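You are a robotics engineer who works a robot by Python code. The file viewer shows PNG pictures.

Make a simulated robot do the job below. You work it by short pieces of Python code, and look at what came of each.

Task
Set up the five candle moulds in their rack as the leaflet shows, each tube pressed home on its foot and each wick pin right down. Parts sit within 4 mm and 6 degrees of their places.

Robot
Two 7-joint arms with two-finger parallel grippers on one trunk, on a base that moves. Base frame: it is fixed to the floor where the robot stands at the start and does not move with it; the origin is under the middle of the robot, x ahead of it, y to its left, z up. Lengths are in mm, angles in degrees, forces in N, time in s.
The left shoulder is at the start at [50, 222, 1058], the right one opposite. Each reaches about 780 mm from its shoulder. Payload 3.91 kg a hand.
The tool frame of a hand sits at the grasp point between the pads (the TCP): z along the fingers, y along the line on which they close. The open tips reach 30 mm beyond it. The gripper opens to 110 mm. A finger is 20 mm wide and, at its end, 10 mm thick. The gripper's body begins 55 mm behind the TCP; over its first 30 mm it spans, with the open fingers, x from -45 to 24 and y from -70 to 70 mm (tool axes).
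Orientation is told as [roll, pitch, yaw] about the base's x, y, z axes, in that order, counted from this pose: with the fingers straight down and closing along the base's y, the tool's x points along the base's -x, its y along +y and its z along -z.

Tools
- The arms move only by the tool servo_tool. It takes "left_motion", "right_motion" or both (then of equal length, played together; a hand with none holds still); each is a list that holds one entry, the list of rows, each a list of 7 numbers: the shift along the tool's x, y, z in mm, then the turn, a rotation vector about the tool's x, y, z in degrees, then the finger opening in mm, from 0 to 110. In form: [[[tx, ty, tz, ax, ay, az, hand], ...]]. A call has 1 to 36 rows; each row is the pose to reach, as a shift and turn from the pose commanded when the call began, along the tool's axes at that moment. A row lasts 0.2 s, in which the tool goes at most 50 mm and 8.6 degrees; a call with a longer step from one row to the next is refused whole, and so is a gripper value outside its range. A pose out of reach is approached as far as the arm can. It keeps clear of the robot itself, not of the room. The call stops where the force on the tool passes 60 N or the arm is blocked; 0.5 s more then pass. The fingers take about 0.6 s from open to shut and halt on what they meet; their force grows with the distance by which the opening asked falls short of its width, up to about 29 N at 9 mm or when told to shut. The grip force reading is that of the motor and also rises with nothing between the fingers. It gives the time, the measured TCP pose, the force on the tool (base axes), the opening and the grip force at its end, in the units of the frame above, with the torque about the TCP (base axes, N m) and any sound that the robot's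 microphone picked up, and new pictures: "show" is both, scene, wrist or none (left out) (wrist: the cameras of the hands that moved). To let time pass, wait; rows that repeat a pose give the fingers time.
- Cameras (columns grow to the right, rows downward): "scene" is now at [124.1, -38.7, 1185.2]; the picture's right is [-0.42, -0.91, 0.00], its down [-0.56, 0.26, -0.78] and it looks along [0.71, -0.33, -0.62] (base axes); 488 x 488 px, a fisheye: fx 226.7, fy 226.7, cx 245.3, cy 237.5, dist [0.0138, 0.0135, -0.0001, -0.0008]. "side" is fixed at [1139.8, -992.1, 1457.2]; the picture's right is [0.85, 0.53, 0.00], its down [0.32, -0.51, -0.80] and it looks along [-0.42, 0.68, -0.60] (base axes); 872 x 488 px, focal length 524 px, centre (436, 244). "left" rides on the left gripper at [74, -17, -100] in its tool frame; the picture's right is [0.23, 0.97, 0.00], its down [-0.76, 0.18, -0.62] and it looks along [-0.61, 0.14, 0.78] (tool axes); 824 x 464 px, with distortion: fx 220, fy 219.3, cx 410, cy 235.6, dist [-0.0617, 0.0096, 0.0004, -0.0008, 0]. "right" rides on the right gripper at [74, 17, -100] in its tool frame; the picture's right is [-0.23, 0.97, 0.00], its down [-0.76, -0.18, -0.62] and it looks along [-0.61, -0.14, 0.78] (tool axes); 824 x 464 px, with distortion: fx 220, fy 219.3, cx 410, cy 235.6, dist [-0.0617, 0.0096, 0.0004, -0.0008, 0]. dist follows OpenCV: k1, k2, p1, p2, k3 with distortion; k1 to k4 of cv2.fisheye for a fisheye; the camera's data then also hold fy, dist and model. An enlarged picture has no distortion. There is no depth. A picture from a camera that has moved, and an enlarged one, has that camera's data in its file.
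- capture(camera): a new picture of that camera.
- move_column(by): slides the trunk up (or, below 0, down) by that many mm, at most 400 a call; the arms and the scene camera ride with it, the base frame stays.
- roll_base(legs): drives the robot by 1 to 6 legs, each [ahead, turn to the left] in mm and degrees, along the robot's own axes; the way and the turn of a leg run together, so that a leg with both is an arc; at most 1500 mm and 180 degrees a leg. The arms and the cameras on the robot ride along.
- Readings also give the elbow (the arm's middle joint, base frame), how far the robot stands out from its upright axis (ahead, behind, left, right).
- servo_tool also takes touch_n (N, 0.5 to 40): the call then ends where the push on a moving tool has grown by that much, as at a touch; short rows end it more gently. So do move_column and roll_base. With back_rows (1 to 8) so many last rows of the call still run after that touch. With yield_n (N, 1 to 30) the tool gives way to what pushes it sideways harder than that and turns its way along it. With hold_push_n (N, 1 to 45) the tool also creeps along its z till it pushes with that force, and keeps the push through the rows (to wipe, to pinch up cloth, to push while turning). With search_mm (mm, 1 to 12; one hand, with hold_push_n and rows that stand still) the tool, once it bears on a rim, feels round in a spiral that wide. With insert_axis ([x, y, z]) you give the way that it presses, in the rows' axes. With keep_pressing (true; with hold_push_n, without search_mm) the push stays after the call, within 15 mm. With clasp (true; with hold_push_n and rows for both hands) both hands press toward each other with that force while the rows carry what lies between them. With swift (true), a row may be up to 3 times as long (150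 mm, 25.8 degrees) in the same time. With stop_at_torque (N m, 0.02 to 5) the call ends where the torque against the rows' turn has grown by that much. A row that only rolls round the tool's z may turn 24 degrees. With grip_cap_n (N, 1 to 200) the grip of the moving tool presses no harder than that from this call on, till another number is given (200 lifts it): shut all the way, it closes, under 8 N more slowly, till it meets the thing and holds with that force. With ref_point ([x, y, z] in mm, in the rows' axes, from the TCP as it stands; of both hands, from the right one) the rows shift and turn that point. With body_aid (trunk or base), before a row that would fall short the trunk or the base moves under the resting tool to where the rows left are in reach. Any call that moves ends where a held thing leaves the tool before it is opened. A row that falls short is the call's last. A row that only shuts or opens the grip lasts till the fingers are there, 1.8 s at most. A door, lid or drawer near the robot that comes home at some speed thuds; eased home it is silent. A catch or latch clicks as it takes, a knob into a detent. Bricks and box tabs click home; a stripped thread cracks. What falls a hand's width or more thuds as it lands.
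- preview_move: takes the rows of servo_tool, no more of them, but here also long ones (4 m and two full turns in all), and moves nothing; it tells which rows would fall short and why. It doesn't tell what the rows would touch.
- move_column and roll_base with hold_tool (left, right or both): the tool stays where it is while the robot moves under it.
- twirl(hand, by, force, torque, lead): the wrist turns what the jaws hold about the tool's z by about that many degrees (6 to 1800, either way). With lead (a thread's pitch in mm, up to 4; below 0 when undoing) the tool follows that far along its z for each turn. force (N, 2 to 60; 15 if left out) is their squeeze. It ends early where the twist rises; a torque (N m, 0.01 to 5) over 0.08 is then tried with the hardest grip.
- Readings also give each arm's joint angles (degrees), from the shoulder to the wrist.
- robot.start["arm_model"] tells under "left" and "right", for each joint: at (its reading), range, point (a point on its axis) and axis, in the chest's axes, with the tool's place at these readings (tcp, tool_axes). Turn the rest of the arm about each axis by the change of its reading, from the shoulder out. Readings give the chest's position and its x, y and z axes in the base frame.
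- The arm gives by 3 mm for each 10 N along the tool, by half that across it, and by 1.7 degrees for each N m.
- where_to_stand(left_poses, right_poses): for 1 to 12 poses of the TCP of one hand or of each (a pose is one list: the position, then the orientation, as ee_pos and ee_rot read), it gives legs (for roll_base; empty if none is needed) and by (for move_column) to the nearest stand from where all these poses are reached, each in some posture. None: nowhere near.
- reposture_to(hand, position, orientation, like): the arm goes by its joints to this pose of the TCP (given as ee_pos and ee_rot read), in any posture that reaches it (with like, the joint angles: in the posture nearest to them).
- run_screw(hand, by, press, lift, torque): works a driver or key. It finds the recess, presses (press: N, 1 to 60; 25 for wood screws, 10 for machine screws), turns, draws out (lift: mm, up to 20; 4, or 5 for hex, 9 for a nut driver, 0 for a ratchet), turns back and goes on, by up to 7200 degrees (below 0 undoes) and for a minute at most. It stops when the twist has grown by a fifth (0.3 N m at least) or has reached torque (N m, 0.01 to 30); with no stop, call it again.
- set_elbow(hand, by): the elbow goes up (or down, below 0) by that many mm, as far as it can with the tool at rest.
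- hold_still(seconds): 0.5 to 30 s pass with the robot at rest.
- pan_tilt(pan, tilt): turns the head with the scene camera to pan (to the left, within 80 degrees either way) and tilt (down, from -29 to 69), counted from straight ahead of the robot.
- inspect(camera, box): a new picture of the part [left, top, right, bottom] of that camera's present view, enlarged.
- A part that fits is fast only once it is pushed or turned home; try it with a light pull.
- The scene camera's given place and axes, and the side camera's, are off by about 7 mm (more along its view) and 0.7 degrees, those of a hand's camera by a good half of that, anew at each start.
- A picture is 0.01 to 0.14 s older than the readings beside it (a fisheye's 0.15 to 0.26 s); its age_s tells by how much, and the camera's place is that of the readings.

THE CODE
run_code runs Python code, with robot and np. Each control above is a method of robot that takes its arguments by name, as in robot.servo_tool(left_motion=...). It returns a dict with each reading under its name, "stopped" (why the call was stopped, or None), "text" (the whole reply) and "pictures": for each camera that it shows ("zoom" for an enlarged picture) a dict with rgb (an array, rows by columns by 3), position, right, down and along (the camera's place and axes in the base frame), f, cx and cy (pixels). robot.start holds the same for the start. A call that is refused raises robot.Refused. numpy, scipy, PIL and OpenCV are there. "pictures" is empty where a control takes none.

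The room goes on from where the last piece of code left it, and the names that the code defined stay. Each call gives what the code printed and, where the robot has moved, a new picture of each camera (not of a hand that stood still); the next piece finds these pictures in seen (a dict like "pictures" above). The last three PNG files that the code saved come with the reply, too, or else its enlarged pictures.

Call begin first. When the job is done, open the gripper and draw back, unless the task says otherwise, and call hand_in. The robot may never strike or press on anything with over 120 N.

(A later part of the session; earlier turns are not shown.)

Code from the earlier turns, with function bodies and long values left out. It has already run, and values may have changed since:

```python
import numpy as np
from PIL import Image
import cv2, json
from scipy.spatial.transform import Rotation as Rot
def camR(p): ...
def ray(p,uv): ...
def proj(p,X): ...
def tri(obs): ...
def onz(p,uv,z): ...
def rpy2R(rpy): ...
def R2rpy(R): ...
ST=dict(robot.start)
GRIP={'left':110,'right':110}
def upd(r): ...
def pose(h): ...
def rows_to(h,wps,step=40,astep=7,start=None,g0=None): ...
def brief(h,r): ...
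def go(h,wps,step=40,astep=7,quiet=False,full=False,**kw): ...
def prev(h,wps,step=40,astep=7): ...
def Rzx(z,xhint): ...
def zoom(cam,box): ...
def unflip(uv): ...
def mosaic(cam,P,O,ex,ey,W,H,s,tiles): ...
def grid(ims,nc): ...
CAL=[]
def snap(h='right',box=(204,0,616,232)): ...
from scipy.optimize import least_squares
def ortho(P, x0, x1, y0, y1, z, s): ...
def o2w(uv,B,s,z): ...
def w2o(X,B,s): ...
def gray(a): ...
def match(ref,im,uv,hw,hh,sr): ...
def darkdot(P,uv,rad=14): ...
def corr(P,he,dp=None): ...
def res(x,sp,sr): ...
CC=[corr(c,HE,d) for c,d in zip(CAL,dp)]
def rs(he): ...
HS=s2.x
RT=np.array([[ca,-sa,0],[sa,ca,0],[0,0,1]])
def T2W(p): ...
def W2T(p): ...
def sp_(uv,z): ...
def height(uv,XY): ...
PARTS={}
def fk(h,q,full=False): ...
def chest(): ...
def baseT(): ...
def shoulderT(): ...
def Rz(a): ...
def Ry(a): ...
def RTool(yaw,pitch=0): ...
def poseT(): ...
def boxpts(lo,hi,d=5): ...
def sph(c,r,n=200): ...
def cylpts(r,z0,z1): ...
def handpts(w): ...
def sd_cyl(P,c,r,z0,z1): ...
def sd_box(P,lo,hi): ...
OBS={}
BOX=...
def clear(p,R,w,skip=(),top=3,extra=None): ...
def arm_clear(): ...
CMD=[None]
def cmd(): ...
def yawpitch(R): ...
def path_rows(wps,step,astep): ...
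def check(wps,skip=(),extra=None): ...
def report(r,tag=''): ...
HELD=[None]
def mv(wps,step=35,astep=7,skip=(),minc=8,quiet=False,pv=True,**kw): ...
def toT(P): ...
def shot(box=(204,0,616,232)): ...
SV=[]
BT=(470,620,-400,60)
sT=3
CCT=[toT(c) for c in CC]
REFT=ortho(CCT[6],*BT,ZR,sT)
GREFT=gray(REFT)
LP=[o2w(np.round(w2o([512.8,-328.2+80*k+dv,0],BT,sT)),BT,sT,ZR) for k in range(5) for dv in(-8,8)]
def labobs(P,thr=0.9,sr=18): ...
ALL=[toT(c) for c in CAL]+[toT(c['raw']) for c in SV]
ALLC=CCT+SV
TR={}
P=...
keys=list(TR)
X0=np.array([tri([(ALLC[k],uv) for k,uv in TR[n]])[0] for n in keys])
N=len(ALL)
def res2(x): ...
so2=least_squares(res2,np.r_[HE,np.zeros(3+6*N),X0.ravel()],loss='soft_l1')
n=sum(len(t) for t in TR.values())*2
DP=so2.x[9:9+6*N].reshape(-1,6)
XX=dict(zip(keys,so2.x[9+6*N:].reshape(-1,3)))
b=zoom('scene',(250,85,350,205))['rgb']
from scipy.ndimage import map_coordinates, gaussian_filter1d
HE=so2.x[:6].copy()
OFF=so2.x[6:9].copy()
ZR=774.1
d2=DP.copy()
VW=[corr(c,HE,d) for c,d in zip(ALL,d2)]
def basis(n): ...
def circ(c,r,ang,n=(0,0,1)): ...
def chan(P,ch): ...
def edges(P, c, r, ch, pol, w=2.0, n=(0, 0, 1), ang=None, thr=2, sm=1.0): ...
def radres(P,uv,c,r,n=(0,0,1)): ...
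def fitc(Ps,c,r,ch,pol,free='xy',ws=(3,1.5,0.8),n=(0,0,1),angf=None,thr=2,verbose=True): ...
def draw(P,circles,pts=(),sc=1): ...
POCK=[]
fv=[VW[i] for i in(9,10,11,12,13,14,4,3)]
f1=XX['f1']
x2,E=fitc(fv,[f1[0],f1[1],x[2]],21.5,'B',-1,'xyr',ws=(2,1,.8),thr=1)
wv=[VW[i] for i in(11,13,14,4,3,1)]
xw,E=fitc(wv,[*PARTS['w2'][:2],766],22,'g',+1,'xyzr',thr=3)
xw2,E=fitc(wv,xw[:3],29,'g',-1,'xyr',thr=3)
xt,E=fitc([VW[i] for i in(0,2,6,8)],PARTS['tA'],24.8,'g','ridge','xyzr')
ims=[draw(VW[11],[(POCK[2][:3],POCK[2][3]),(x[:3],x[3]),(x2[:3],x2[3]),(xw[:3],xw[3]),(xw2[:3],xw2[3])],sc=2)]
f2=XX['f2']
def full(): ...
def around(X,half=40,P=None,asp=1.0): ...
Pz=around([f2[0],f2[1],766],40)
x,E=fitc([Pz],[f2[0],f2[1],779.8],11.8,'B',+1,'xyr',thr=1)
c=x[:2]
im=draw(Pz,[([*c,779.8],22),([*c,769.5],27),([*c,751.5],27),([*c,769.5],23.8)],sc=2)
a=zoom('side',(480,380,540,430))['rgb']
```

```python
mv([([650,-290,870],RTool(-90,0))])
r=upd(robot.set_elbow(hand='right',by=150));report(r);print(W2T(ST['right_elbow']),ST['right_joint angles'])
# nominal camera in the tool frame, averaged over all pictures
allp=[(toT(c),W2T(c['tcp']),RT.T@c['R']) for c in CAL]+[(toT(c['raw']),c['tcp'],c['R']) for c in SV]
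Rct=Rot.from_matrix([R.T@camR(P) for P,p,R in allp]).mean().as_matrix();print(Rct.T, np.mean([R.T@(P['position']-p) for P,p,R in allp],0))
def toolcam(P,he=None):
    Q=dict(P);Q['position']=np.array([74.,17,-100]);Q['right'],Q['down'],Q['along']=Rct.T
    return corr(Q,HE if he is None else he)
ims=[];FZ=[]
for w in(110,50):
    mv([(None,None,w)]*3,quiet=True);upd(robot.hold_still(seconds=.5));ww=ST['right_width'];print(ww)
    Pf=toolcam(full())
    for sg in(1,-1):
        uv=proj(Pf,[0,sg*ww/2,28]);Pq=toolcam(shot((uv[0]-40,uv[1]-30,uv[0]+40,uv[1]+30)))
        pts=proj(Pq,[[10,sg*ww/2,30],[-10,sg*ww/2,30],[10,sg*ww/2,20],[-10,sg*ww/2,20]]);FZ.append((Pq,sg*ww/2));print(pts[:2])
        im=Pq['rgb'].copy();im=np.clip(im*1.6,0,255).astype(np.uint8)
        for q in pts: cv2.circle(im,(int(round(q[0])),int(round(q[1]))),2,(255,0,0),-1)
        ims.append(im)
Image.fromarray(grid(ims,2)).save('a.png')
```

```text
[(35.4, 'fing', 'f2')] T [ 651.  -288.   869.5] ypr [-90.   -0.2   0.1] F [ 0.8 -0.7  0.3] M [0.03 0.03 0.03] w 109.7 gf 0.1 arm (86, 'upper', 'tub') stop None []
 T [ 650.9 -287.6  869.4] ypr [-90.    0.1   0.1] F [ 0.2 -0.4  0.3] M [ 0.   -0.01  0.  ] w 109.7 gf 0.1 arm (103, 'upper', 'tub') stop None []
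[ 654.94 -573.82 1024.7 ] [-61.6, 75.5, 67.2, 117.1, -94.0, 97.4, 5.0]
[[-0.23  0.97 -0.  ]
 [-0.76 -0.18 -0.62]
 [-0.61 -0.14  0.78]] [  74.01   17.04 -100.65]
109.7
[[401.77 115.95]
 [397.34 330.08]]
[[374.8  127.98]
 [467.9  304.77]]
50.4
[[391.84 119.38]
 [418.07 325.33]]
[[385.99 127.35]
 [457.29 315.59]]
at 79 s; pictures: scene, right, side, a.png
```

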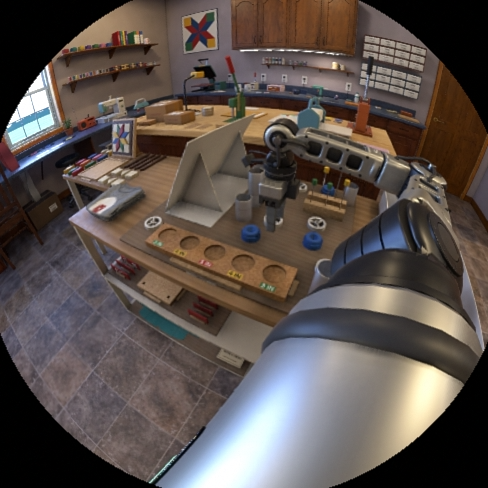

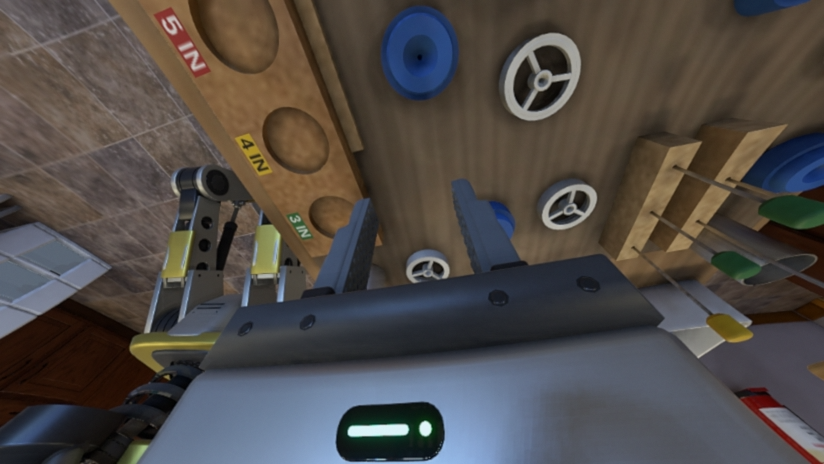

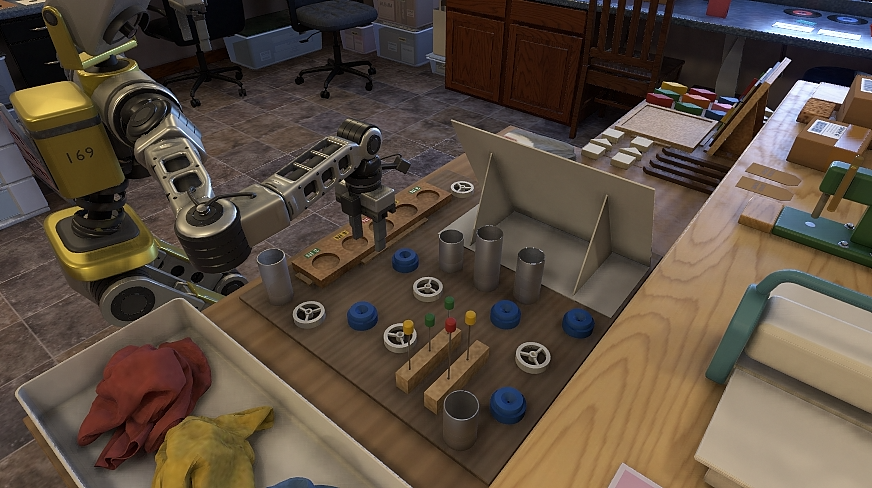

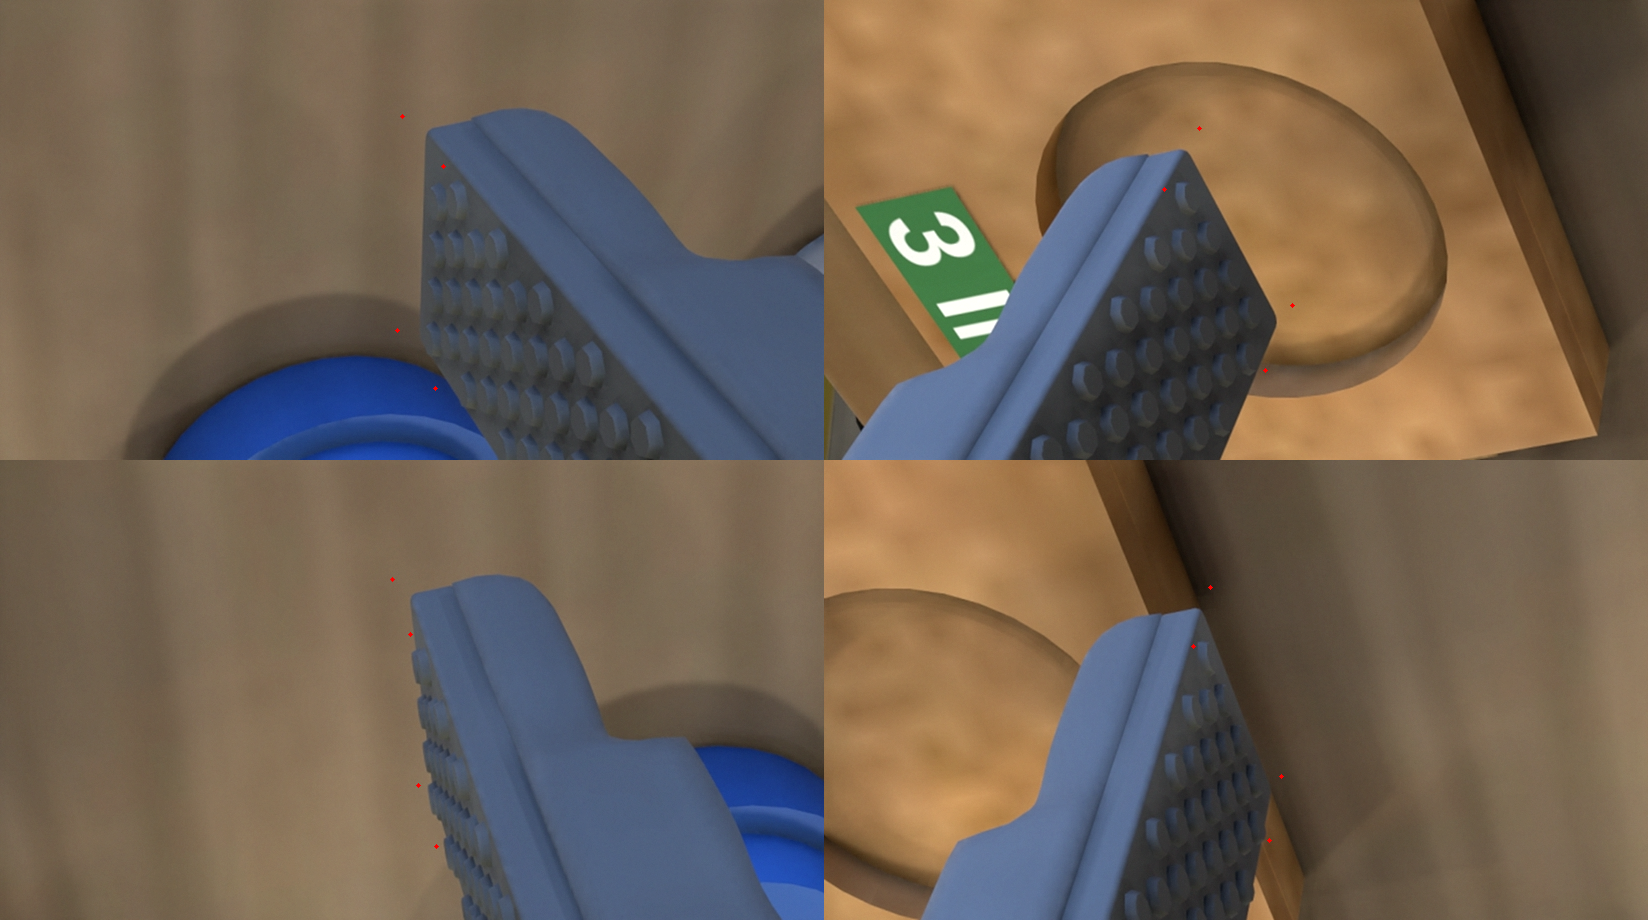

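```python
ob=[(0,10,(427,130)),(0,-10,(419,346)),(1,10,(361,149)),(1,-10,(454,321)),(2,10,(411,134)),(3,10,(376,147)),(3,-10,(448,332))]
def rf(x):
    o=[]
    for k,xx,uv in ob:
        P=dict(FZ[k][0]);P['position']=P['position']+x[:3];y=FZ[k][1]
        o.append(proj(P,[xx,y+np.sign(y)*x[3],30])-uv)
    return np.concatenate(o)
s_=least_squares(rf,np.zeros(4));print(s_.x,s_.fun, FZ[0][0]['position'])
# light touch on the mat with nearly closed fingers
mv([([680,-300,800],RTool(-90,0),20)])
r=mv([([680,-300,785],None)],step=15)
r=mv([([680,-300,774],None)],step=1.0,touch_n=2,minc=-20)
upd(robot.hold_still(seconds=.5));report(ST|{'text':''});P=shot();print(P['position'],P['tcp'])
mv([([680,-300,830],None)],minc=-5)
```

```text
[ 0.51 -0.18  2.15  1.04] [-1.21 -1.05  0.26 -1.7   0.32 -1.69  2.19  3.01  0.29 -0.85 -1.17 -0.2  -0.4   3.04] [ 70.6   14.69 -97.86]
[(19.0, 'fing', 'table')] T [ 680.4 -298.6  799.5] ypr [-90.   0.   0.] F [-0.4 -0.4  0.4] M [0.02 0.01 0.  ] w 19.5 gf 0.1 arm (66, 'upper', 'tub') stop None []
Traceback (most recent call last):
  File "code29", line 11, in <module>
    r=mv([([680,-300,785],None)],step=15)
  File "code24", line 70, in mv
    if c[0]<minc: raise Exception(f'clearance {c}')
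                  ^^^^^^^^^^^^^^^^^^^^^^^^^^^^^^^^^
Exception: clearance (4.0, 'fing', 'table')
at 80 s; pictures: scene, right, side
```

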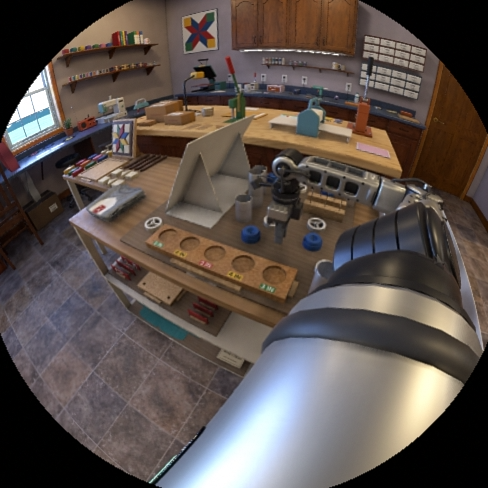

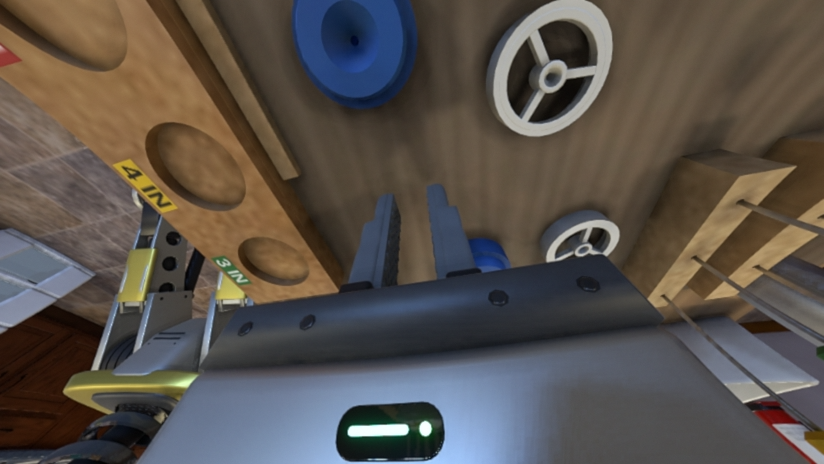

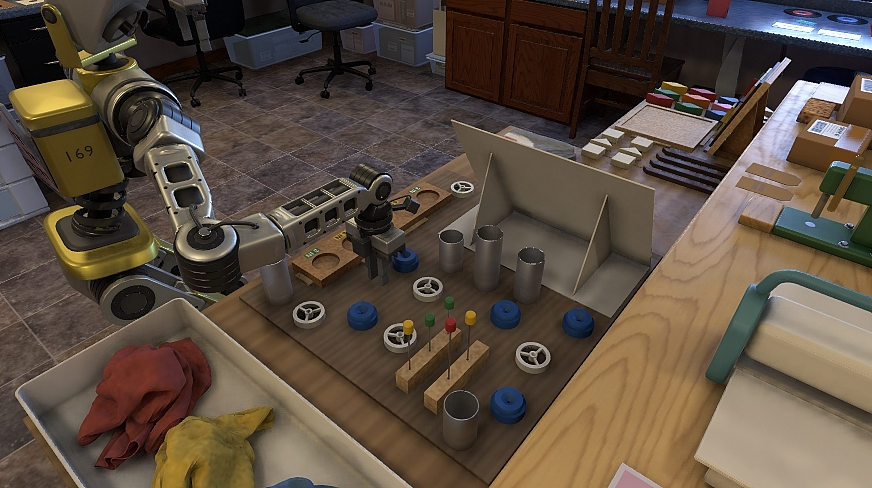

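```python
r=mv([([680,-300,787],None)],step=15,minc=0)
r=mv([([680,-300,774],None)],step=0.6,touch_n=2,minc=-20,full=None) if False else mv([([680,-300,774],None)],step=0.6,touch_n=2,minc=-20)
print(r['text'])
r=upd(robot.hold_still(seconds=.5));report(r);P=shot();print(P['position'],P['tcp'])
x,E=fitc([P],[*XX['f1'][:2],779.8],11.8,'B',+1,'xy',thr=1)
for i,uv,d in labobs(P): print(i,d)
mv([([680,-300,830],None)],minc=-5)
```

```text
[(6.0, 'fing', 'table')] T [ 680.9 -298.5  785.7] ypr [-90.   0.   0.] F [ 1.5  0.1 -0.2] M [ 0.    0.   -0.01] w 19.5 gf 0.1 arm (65, 'upper', 'tub') stop None []
[(-7.0, 'fing', 'table')] T [ 680.7 -298.5  779. ] ypr [-90.   0.   0.] F [-0.3 -0.2 -0.7] M [ 0.   -0.01 -0.02] w 19.8 gf 0.1 arm (65, 'upper', 'tub') stop stopped in row 17 (right hand): the force on the tool changed by as much as was asked; the commanded pose now lies on the row's line, as far along as the tool got []
clock: 85.0
left_ee_pos: [-87.9, -154.8, 1079.6]
left_ee_rot: [0.2, -0.1, 73.4]
left_ft_force: [0.2, 0.1, 0.6]
left_wrist_torque: [0.01, -0.03, 0.02]
left_width: 110.1
left_finger_force: 0.1
left_joint angles: [158.2, 61.1, -123.6, 119.9, 129.3, -100.8, 52.7]
left_elbow: [-346.4, -269.1, 1205.4]
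right_ee_pos: [635.2, -385.9, 779.0]
right_ee_rot: [0.0, 0.0, -97.6]
right_ft_force: [-0.3, -0.2, -0.7]
right_wrist_torque: [0.0, -0.01, -0.02]
right_width: 19.8
right_finger_force: 0.1
right_joint angles: [-47.6, 69.5, 41.5, 109.3, -105.6, 87.2, -3.4]
right_elbow: [562.3, -664.3, 990.5]
right joints allow a turn about the tool's z of: [190.0, -170.0]
trunk travel left (down, up): [-303.0, 179.0]
robot x, y, heading: [75.1, -515.8, 73.5]
stands out: [382.0, 293.0, 545.0, 566.0]
chest position: [78.3, -516.8, 1060.6]
chest axes: [[0.2804, 0.9599, 0.0], [-0.9599, 0.2804, 0.0], [0.0, 0.0, 1.0]]
head pan, tilt: [-54.9, 42.1]
stopped in row 17 (right hand): the force on the tool changed by as much as was asked; the commanded pose now lies on the row's line, as far along as the tool got
 T [ 680.7 -298.5  779.1] ypr [-90.    0.1   0.1] F [0.1 0.1 0.3] M [-0.    0.02 -0.03] w 19.4 gf 0.0 arm (65, 'upper', 'tub') stop None []
[ 695.16 -229.03  877.86] [ 680.66 -298.5   779.1 ]
  fit [ 672.7  -213.41  779.8    11.8 ] n [35] med 0.11 inl 35
[(10.8, 'fing', 'table')] T [ 681.5 -301.4  829.1] ypr [-90.    0.2   0.1] F [ 1.  -0.4  0.1] M [-0.01 -0.03  0.01] w 19.4 gf 0.0 arm (63, 'upper', 'tub') stop None []
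at 86 s; pictures: scene, right, side, 207_zoom.png
```

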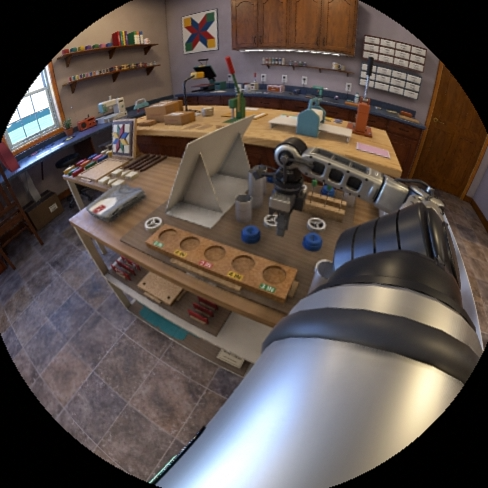

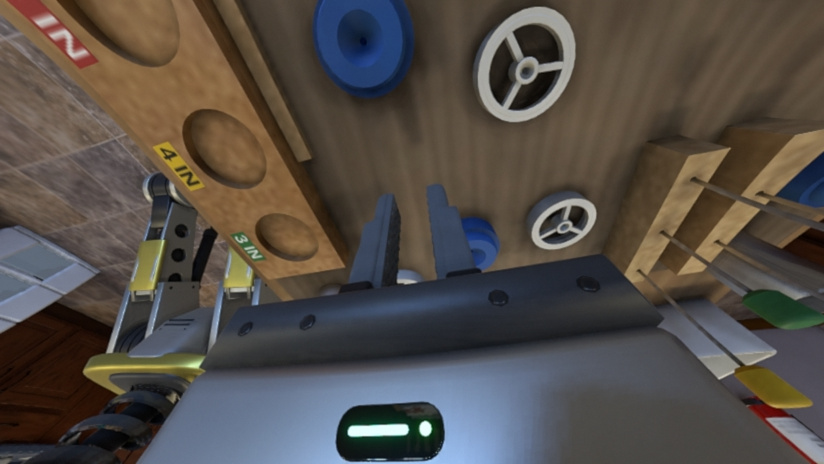

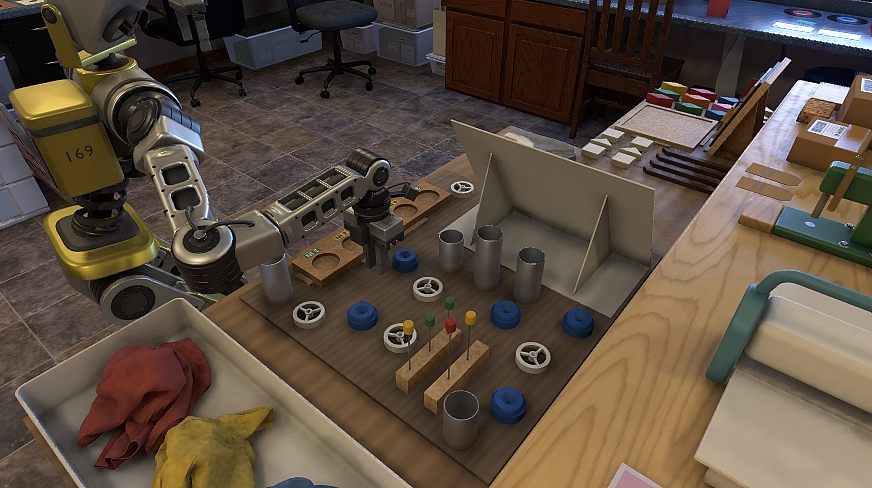

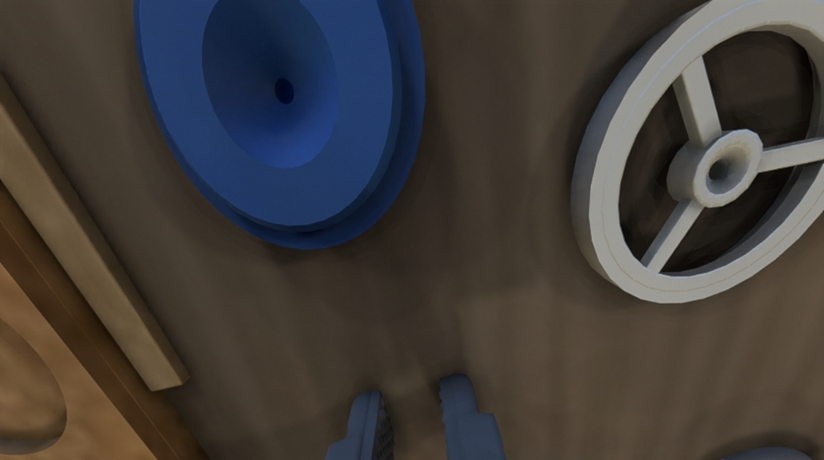

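```python
CAMP=np.array([70.95,14.5,-95.7]);CAMR=camR(FZ[0][0])
HE[:3]=Rct.T@(CAMP-np.array([74.,17,-100.3]))
dz=-2.15;ZM=749.4;ZR0=ZR;ZR=772.0
POCK=[np.array([556.27+0.08*(k-2),-164.7-82*(k-2),ZR]) for k in range(5)]
PARTS['f1'][:2]=XX['f1'][:2];PARTS['f2'][:2]=XX['f2'][:2];PARTS['w2'][:2]=xw[:2];PARTS['tA'][:2]=xt[:2]
BOX['table'][1][2]=ZM;BOX['rack']=([503,-374,ZM],[593,44,ZR])
LP=[np.array([*XX[i][:2],ZR]) for i in range(10)];LP0=[o2w(np.round(w2o([512.8,-328.2+80*k+dv,0],BT,sT)),BT,sT,ZR) for k in range(5) for dv in(-8,8)]
def labobs(P,thr=0.9,sr=21):
    o=ortho(P,*BT,ZR,sT);g=gray(o);out=[]
    for i,X in enumerate(LP0):
        uv=w2o(X,BT,sT);m,sc=match(GREFT,g,uv,30,25,sr)
        if m is None or sc<thr: continue
        u,v=int(m[0]),int(m[1])
        if (o[v-25:v+26,u-30:u+31].sum(2)==0).any(): continue
        W=o2w(m,BT,sT,ZR);out.append((i,proj(P,W),(W-LP[i])[:2]))
    return out
def oncmd(P):
    Q=dict(P);p,R=cmd();Q['position']=p+R@CAMP;Q['right'],Q['down'],Q['along']=(R@CAMR).T;Q['cmd']=(p.copy(),R.copy());Q['given']=toT(corr(P,HE))['position'];return Q
def shot(box=(204,0,616,232)): return oncmd(zoom('right',box))
FULL0={k:v for k,v in seen['right'].items()}
def full(): return oncmd(robot.capture(camera='right')['pictures']['right'])
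def around(X,half=40):
    P=oncmd(FULL0);X=np.array(X,float).reshape(-1,3)
    Q=np.concatenate([circ(x,half,np.linspace(0,6.28,12)) for x in X])
    uv=proj(P,Q);lo=uv.min(0);hi=uv.max(0)
    return shot((max(0,lo[0]),max(0,lo[1]),min(824,hi[0]),min(464,hi[1])))
def still(t=.5): return upd(robot.hold_still(seconds=t))
def mv(wps,step=35,astep=7,skip=(),minc=8,quiet=False,pv=True,blend=0,**kw):
    c=check(wps,skip,HELD[0])
    if c[0]<minc: raise Exception(f'clearance {c}')
    rows,g=path_rows(wps,step,astep)
    assert len(rows)<=36,len(rows)
    if pv:
        t=robot.preview_move(right_motion=[rows])['text']
        if 'every row' not in t: raise Exception(t)
    p0,Ra=cmd()
    r=upd(robot.servo_tool(right_motion=[rows],**kw));GRIP['right']=g
    pe=p0+Ra@rows[-1][:3];Re=Ra@Rot.from_rotvec(np.radians(rows[-1][3:6])).as_matrix();pm,Rm=poseT()
    if r['stopped'] and "row's line" in r['stopped'] and len(wps)==1 and np.abs(rows[-1][3:6]).max()<0.01:
        d=(pe-p0)/np.linalg.norm(pe-p0);CMD[0]=(p0+d*((pm-p0)@d),Ra)
    elif r['stopped'] or 'hold_push_n' in kw or 'yield_n' in kw or np.linalg.norm(pm-pe)>8: CMD[0]=None
    else:
        if blend:
            pe=pe+blend*(pm-pe);Re=Re@Rot.from_rotvec(blend*Rot.from_matrix(Re.T@Rm).as_rotvec()).as_matrix()
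        CMD[0]=(pe,Re)
    if not quiet: report(r,f'[{c[0]} {c[1]} {c[2]}]')
    if arm_clear()[0]<12: print('!!! ARM NEAR',arm_clear())
    return r
def report(r,tag=''):
    p,R=poseT();st=r['stopped']
    known=('clock','left','right','trunk','robot x','stands','chest','head pan')
    print(tag,'T',p.round(1),'ypr',yawpitch(R).round(1),'F',W2T(r['right_ft_force']).round(1),'M',W2T(r['right_wrist_torque']).round(2),'w',r['right_width'],'gf',r['right_finger_force'],'arm',arm_clear(),[l[:150] for l in r['text'].split('\n') if not l.startswith(known)] or '')
def foot_fit(P,c,n=(0,0,1),verbose=True):
    d=darkdot(P,proj(P,np.array(c)-9.1*np.array(n)),min(60,int(4*P['f']/np.linalg.norm(c-P['position']))+4)) if False else None
    x,E=fitc([P],c,11.8,'B',+1,'xy',ws=(4,2.5,1),n=n,thr=.7,verbose=False)
    x,E=fitc([P],x[:3],11.8,'B',+1,'xyz',ws=(1,.6),n=n,thr=.7,verbose=verbose)
    return x[:3],E[0]
def grasp_pose(c,ztip,R,zc=None):
    # tool whose pad centre line crosses the vertical through c at height zc, tip centre at ztip
    z=R[:,2];zc=ztip+5 if zc is None else zc
    tip=np.array([c[0],c[1],zc])+z*((ztip-zc)/z[2]);return tip-30*z
ZF=ZM+28.3
R=RTool(0);g=grasp_pose(PARTS['f1'],ZM+9,R)
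mv([([670,-270,860],None,76),(g+[0,0,45],R)],blend=.4)
still();P=around([*PARTS['f1'][:2],ZF],36);c,E=foot_fit(P,[*PARTS['f1'][:2],ZF])
Image.fromarray(draw(P,[(c,11.8),(c,21.9),(c-[0,0,10.3],27.3),(c-[0,0,28.3],27.3)],E)).save('a.png')
```

```text
[24.7 fing f1] T [ 672.1 -215.1  832.1] ypr [ 0.1 -0.4 -0.2] F [-0.   0.2 -0.1] M [-0.01 -0.01 -0.03] w 76.0 gf 0.1 arm (121, 'fore', 'leaf') 
Traceback (most recent call last):
  File "code31", line 65, in <module>
    still();P=around([*PARTS['f1'][:2],ZF],36);c,E=foot_fit(P,[*PARTS['f1'][:2],ZF])
                                                   ~~~~~~~~^^^^^^^^^^^^^^^^^^^^^^^^^
  File "code31", line 55, in foot_fit
    x,E=fitc([P],c,11.8,'B',+1,'xy',ws=(4,2.5,1),n=n,thr=.7,verbose=False)
        ~~~~^^^^^^^^^^^^^^^^^^^^^^^^^^^^^^^^^^^^^^^^^^^^^^^^^^^^^^^^^^^^^^
  File "code26", line 39, in fitc
    s_=least_squares(f,x[idx],loss='cauchy',f_scale=0.2);x[idx]=s_.x
  File "code26", line 38, in f
    z=x.copy();z[idx]=y;return np.concatenate([radres(P,e,z[:3],z[3],n) for P,e in zip(Ps,E) if len(e)])
                               ~~~~~~~~~~~~~~^^^^^^^^^^^^^^^^^^^^^^^^^^^^^^^^^^^^^^^^^^^^^^^^^^^^^^^^^^^
ValueError: need at least one array to concatenate
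at 90 s; pictures: scene, right, side, 214_zoom.png
```

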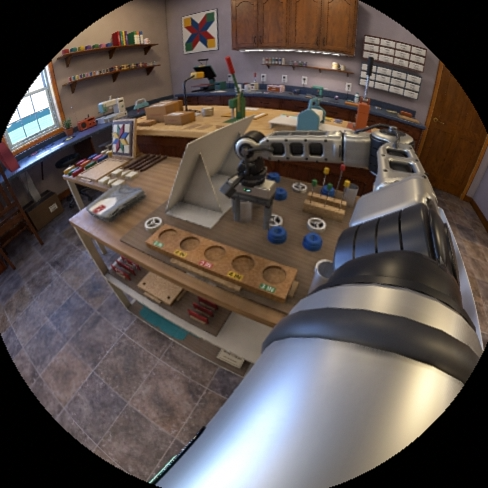

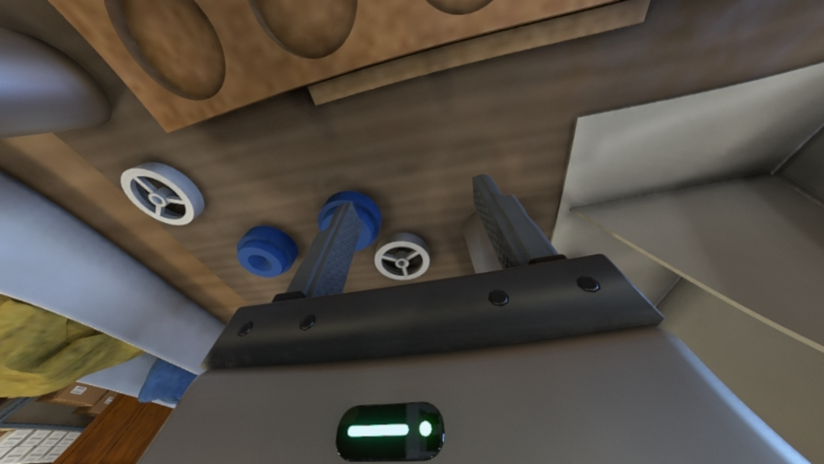

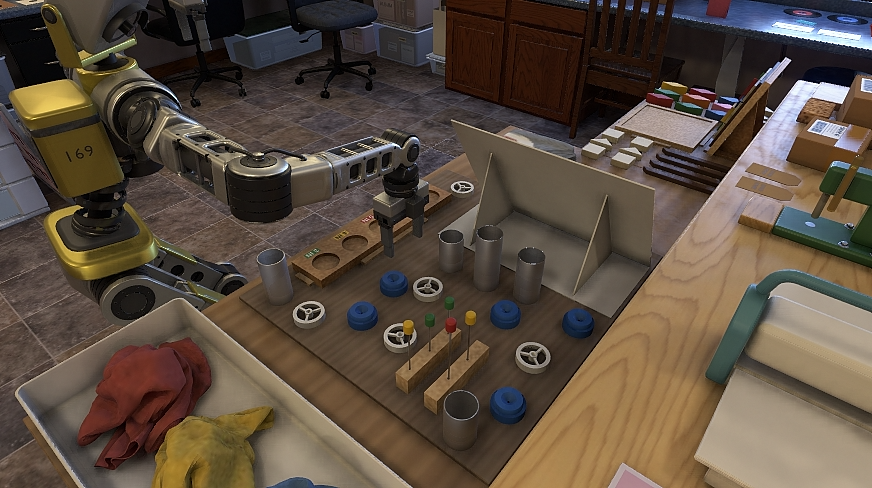

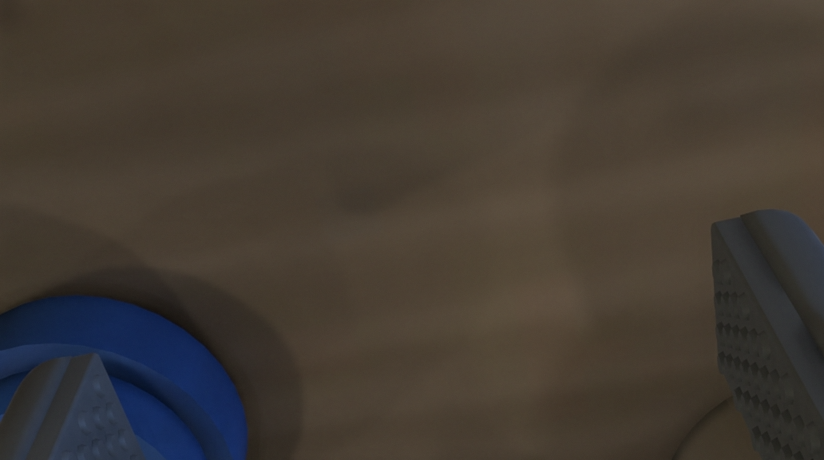

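```python
print(ST['clock'],ST['right_joint angles'],W2T(ST['right_elbow']),ST['chest position'],cmd()[0])
rows,g_=rows_to('right',[([670,-270,860],None,76),(np.array([672.5,-212.7,833.4]),RTool(0))],35,7,start=(np.array([680.,-300,830]),RTool(-90)),g0=20)
print(np.array(rows))
print(W2T(onz(corr(seen['side'],HS),(394,278),ZF)))
```

```text
90.3 [-44.2, 93.2, 35.0, 100.6, -89.9, 80.7, -86.0] [ 670.82 -497.75 1072.3 ] [78.4, -516.7, 1060.6] [ 672.31 -213.69  832.88]
[[ 15.    -5.   -15.     0.     0.     0.    76.  ]
 [ 30.   -10.   -30.     0.     0.     0.    76.  ]
 [ 34.41  -9.81 -27.95   0.     0.    -6.92  76.  ]
 [ 38.82  -9.62 -25.91   0.     0.   -13.85  76.  ]
 [ 43.22  -9.42 -23.86   0.     0.   -20.77  76.  ]
 [ 47.63  -9.23 -21.82   0.     0.   -27.69  76.  ]
 [ 52.04  -9.04 -19.77   0.     0.   -34.62  76.  ]
 [ 56.45  -8.85 -17.72   0.     0.   -41.54  76.  ]
 [ 60.85  -8.65 -15.68   0.     0.   -48.46  76.  ]
 [ 65.26  -8.46 -13.63   0.     0.   -55.38  76.  ]
 [ 69.67  -8.27 -11.58   0.     0.   -62.31  76.  ]
 [ 74.08  -8.08  -9.54   0.     0.   -69.23  76.  ]
 [ 78.48  -7.88  -7.49   0.     0.   -76.15  76.  ]
 [ 82.89  -7.69  -5.45   0.     0.   -83.08  76.  ]
 [ 87.3   -7.5   -3.4    0.     0.   -90.    76.  ]]
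[ 707.7  -283.38  777.7 ]
at 90 s; pictures: none, as the robot has not moved
```

```python
PARTS['f1'][:2]=[708,-283.4]
def setobs(n):
    p=PARTS[n];OBS[n]={'f':(p[:2].copy(),27.5,ZM,ZM+29),'w':(p[:2].copy(),29.5,ZM,ZM+19),'t':(p[:2].copy(),25.5,ZM,p[2]),'p':(p[:2].copy(),8.5,ZM,p[2]+2)}[n[0]]
for n in PARTS: setobs(n)
R=RTool(0);g=grasp_pose(PARTS['f1'],ZM+9,R)
mv([(cmd()[0]+[0,0,15],None),(g+[0,0,55],R)],step=20,blend=.4)
still();P=around([*PARTS['f1'][:2],ZF],40);c,E=foot_fit(P,[*PARTS['f1'][:2],ZF])
Image.fromarray(draw(P,[(c,11.8),(c,21.9),(c-[0,0,10.3],27.3),(c-[0,0,28.3],27.3)],E)).save('a.png')
```

```text
[35.8 fing f1] T [ 706.4 -281.8  841.2] ypr [0. 0. 0.] F [0.3 0.  0. ] M [-0.    0.02 -0.01] w 76.0 gf 0.1 arm (81, 'upper', 'tub') 
  fit [ 703.4  -281.24  779.33   11.8 ] n [57] med 0.02 inl 57
at 92 s; pictures: scene, right, side, a.png
```

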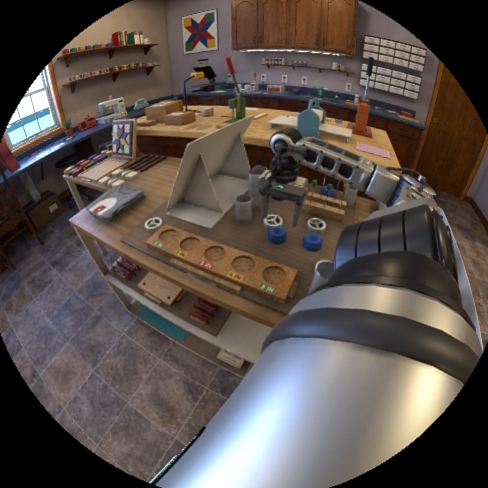

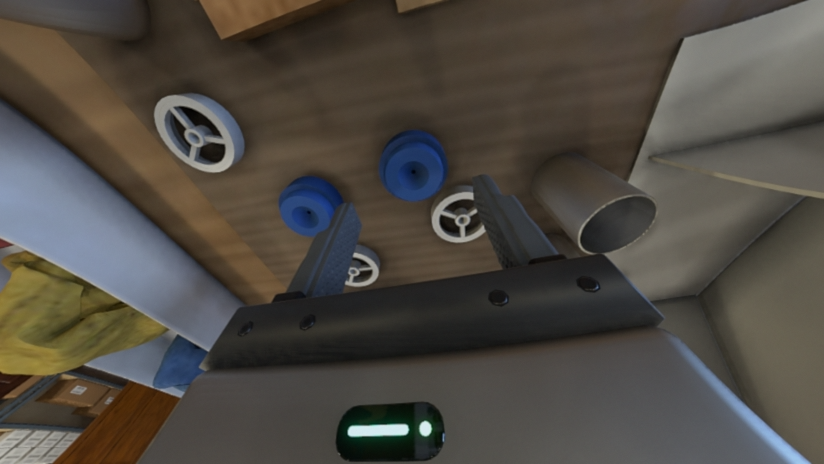

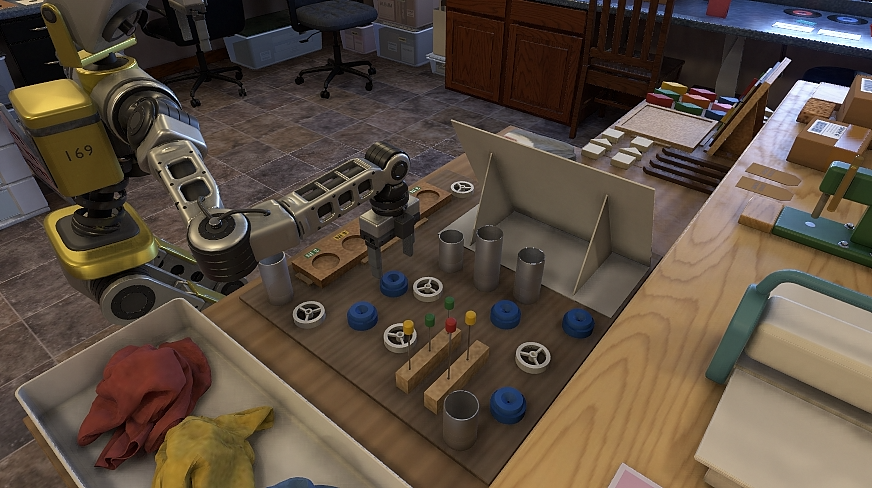

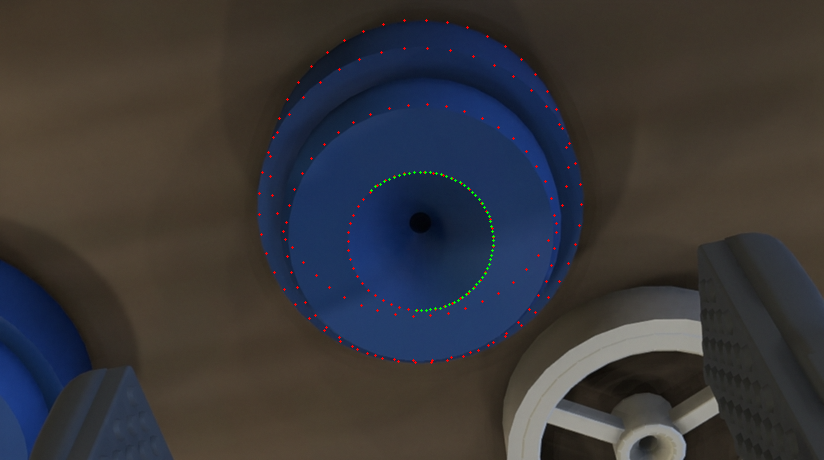

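```python
def edges2(P,c,r,n,ang,w,mode='abs',thr=0.012):
    key='_lg'
    if key not in P: P[key]=cv2.GaussianBlur(np.log(P['rgb'].astype(np.float32)+12),(0,0),1.0)
    g=P[key]
    if len(ang)==0: return np.zeros((0,2))
    e0=np.atleast_2d(proj(P,circ(c,max(r-w,0.05),ang,n)));e1=np.atleast_2d(proj(P,circ(c,r+w,ang,n)))
    ok=np.all([(e[:,0]>2)&(e[:,1]>2)&(e[:,0]<g.shape[1]-3)&(e[:,1]<g.shape[0]-3) for e in(e0,e1)],0);e0,e1=e0[ok],e1[ok]
    if len(e0)==0: return np.zeros((0,2))
    M=41;uv=e0[:,None]+(e1-e0)[:,None]*np.linspace(0,1,M)[None,:,None]
    V=np.stack([map_coordinates(g[...,k],[uv[...,1],uv[...,0]],order=1) for k in range(3)],-1)
    V=gaussian_filter1d(V,1.2,axis=1,mode='nearest');stp=np.linalg.norm(e1-e0,axis=1)/(M-1)
    D=np.gradient(V,axis=1)/stp[:,None,None]
    sc={'abs':lambda:np.linalg.norm(D,axis=2)/1.73,'+':lambda:D.mean(2),'-':lambda:-D.mean(2),'ridge':lambda:(V.mean(2)-np.median(V.mean(2),axis=1)[:,None])/5}[mode]()
    i=sc.argmax(1);k=np.arange(len(i));ok=(i>1)&(i<M-2)&(sc[k,i]>thr);i,k=i[ok],k[ok]
    t=i+0.5*(sc[k,i-1]-sc[k,i+1])/(sc[k,i-1]-2*sc[k,i]+sc[k,i+1]-1e-9)
    return e0[k]+(e1-e0)[k]*(t/(M-1))[:,None]
def arcs(P,c,n,side,lim,N=90):
    ang=np.linspace(0,2*np.pi,N,endpoint=False)
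    if side==0: return ang
    a,b,n=basis(n);d=P['position']-c;a0=np.arctan2(d@b,d@a)+(0 if side>0 else np.pi)
    return ang[np.cos(ang-a0)>np.cos(np.radians(lim))]
def nvec(t,n0):
    a,b,n=basis(n0);v=n+np.tan(np.radians(t[0]))*a+np.tan(np.radians(t[1]))*b;return v/np.linalg.norm(v)
def fitm(Ps,model,c,n0=(0,0,1),free=(0,1,2),ws=(3,1.5,.7,.5),verbose=True,prior=None):
    # model: list of (r,dz,mode,side,lim)
    x=np.r_[c,0,0].astype(float);x0=x.copy();free=list(free)
    for wi,w in enumerate(ws):
        n=nvec(x[3:],n0)
        E=[(P,m,edges2(P,x[:3]+m[1]*n,m[0],n,arcs(P,x[:3]+m[1]*n,n,m[3],m[4],int(min(120,max(24,m[0]*6)))),min(w,max(m[0]*.9,.5)),m[2])) for P in Ps for m in model]
        E=[e for e in E if len(e[2])]
        fr=[k for k in free if k<2] if (wi==0 and len(ws)>2) else free
        def f(y):
            z=x.copy();z[fr]=y;n=nvec(z[3:],n0)
            return np.concatenate([radres(P,e,z[:3]+m[1]*n,m[0],n) for P,m,e in E]+[(z-x0)[2:]*[.02,.02,.02]])
        s_=least_squares(f,x[fr],loss='cauchy',f_scale=max(.1,w/6));x[fr]=s_.x
    n=nvec(x[3:],n0);rs=[radres(P,e,x[:3]+m[1]*n,m[0],n) for P,m,e in E];inl=sum((abs(r)<.25).sum() for r in rs)
    if verbose: print('  fit',x.round(2),'inl',inl,'/',sum(map(len,rs)),'med',[round(float(np.median(r)),2) for r in rs])
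    return dict(c=x[:3],n=n,t=x[3:],inl=inl,E=E,model=model)
def show(P,F,sc=1):
    return draw(P,[(F['c']+m[1]*F['n'],m[0],F['n']) for m in F['model']],np.concatenate([e for Q,m,e in F['E'] if Q is P]),sc)
FOOT=[(11.8,0,'abs',0,0),(21.7,0,'abs',0,0),(1.9,-9.1,'+',0,0),(27.3,-10,'abs',1,100),(27.3,-28,'abs',1,60)]
F=fitm([P],FOOT,c,ws=(1,.6))
for Q in(Pz,): 
    Q2=dict(Q);fitm([Q2],FOOT,[720,-383,779.8],ws=(1,.6))
fitm([VW[i] for i in(10,11,12,14)],FOOT,[*XX['f1'][:2],779.8],ws=(1,.6));
Image.fromarray(show(P,F,2)).save('a.png')
```

```text
fit [ 703.3  -281.2   779.68    0.      0.  ] inl 210 / 318 med [-0.03, -0.25, -0.1, 0.24, 0.01]
  fit [ 720.32 -383.42  779.37    0.      0.  ] inl 194 / 286 med [0.08, -0.06, -0.08, 0.47, 0.0]
  fit [ 672.49 -212.81  779.81    0.      0.  ] inl 659 / 1284 med [0.05, 0.18, -0.4, 0.49, 0.17, 0.1, 0.1, -0.22, 0.47, 0.43, 0.05, 0.1, -0.35, 0.48, 0.24, 0.07, 0.26, -0.16, 0.53, 0.49]
at 92 s; pictures: a.png
```

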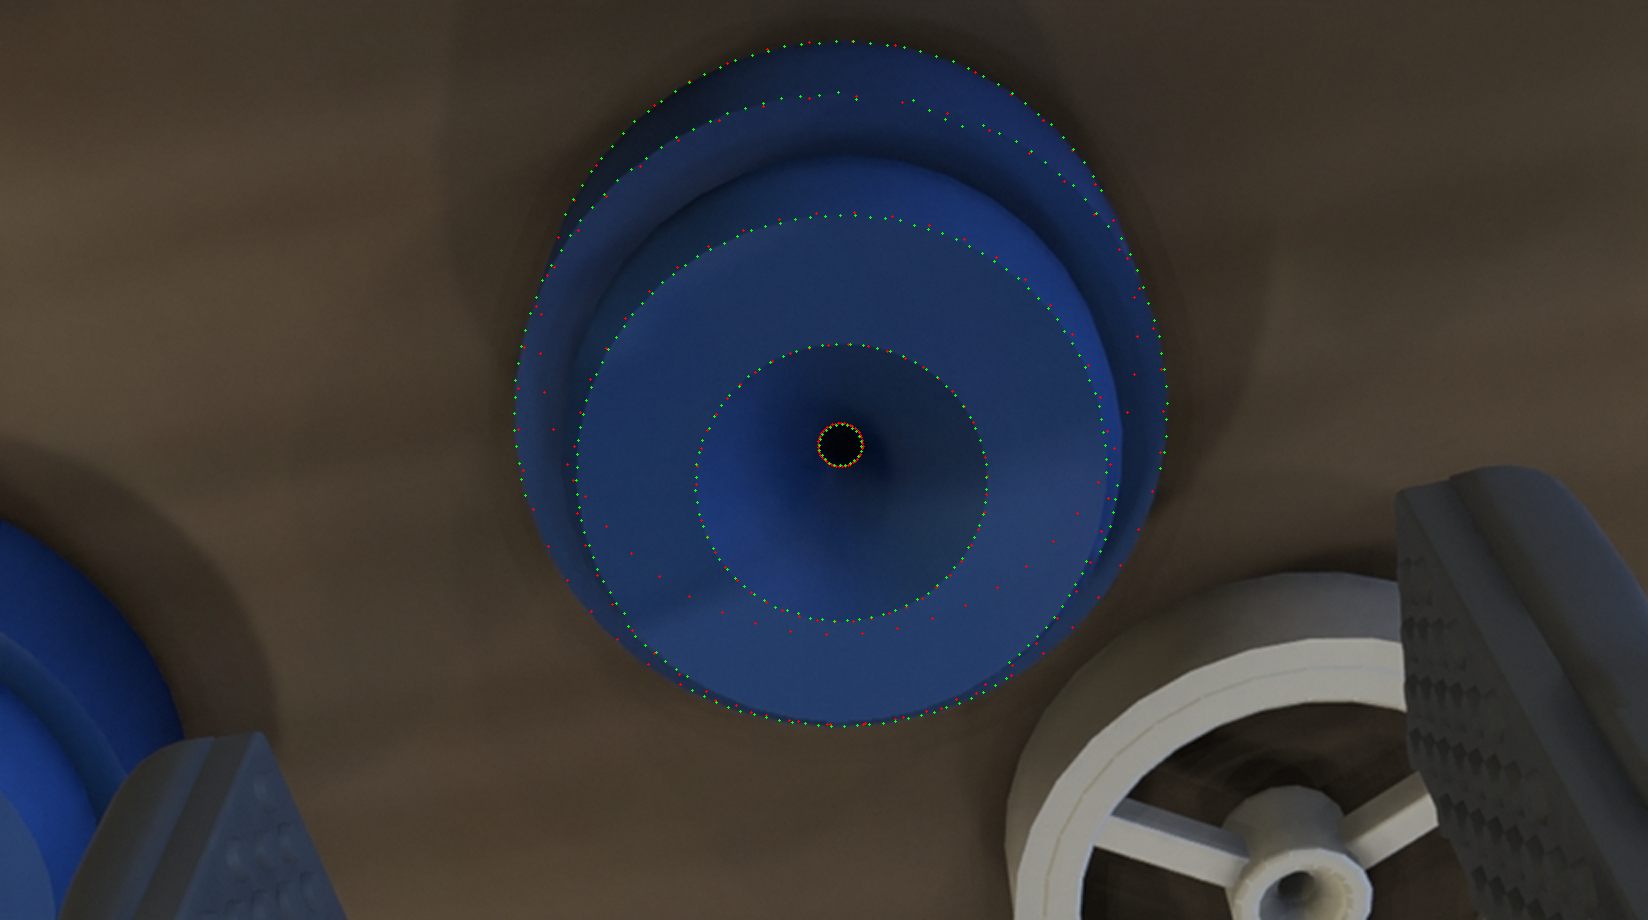

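```python
FOOT=[(11.85,0,'abs',0,0),(21.65,0,'abs',0,0),(1.8,-9.1,'+',0,0),(27.7,-10,'abs',1,100),(27.45,-28,'abs',1,60)]
def grip(w=0,n=4,**kw): return mv([(None,None,w)]*n,minc=-99,pv=False,**kw)
def held_fit(model,c,half=36,free=(0,1,2,3,4),n0=(0,0,1),**kw):
    P=around(c,half);F=fitm([P],model,c,n0=n0,free=free,**kw);p,R=cmd()
    F['ct']=R.T@(F['c']-p);F['nt']=R.T@F['n'];F['P']=P;return F
F=fitm([P],FOOT,c,ws=(1,.6));c=F['c']
g=grasp_pose(c,c[2]-28+9,R)
mv([(g+[0,0,25],R)],skip=('f1',))
mv([(g,R)],step=6,minc=2,touch_n=6)
grip()
del OBS['f1']
mv([(g+[0,0,60],R)],step=15,minc=2)
still();H=held_fit(FOOT,c+[0,0,60]);print(H['ct'],H['nt'])
Image.fromarray(show(H['P'],H)).save('a.png')
```

```text
fit [ 703.77 -281.32  778.5     0.      0.  ] inl 284 / 318 med [0.01, -0.07, 0.02, 0.04, 0.07]
[25.8 fing w2] T [ 704.5 -281.2  814.8] ypr [-0.  -0.1 -0.2] F [-0.1  0.1  0.2] M [ 0.02 -0.01 -0.02] w 76.0 gf 0.1 arm (80, 'upper', 'tub') 
[8.4 fing f1] T [ 705.5 -281.4  790.8] ypr [-0.   0.  -0.1] F [ 0.1 -0.2 -0.8] M [-0.03  0.01 -0.01] w 76.0 gf 0.0 arm (85, 'upper', 'tub') 
[-13.9 fing f1] T [ 705.4 -281.6  790.7] ypr [ 0.   0.  -0.2] F [-1.5 -0.5 -0.2] M [ 0.    0.04 -0.02] w 54.8 gf 29.0 arm (85, 'upper', 'tub') 
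[25.1 fing table] T [ 703.3 -281.4  850.2] ypr [-0.   0.  -0.1] F [ 0.1 -0.2 -1.3] M [ 0.02 -0.02 -0.04] w 54.8 gf 28.9 arm (84, 'upper', 'tub') 
  fit [ 702.88 -281.3   836.86    0.19   -0.32] inl 283 / 301 med [0.04, -0.03, -0.0, 0.04, -0.01]
[ 0.89  0.02 12.64] [-0.   -0.01 -1.  ]
at 97 s; pictures: scene, right, side, a.png
```

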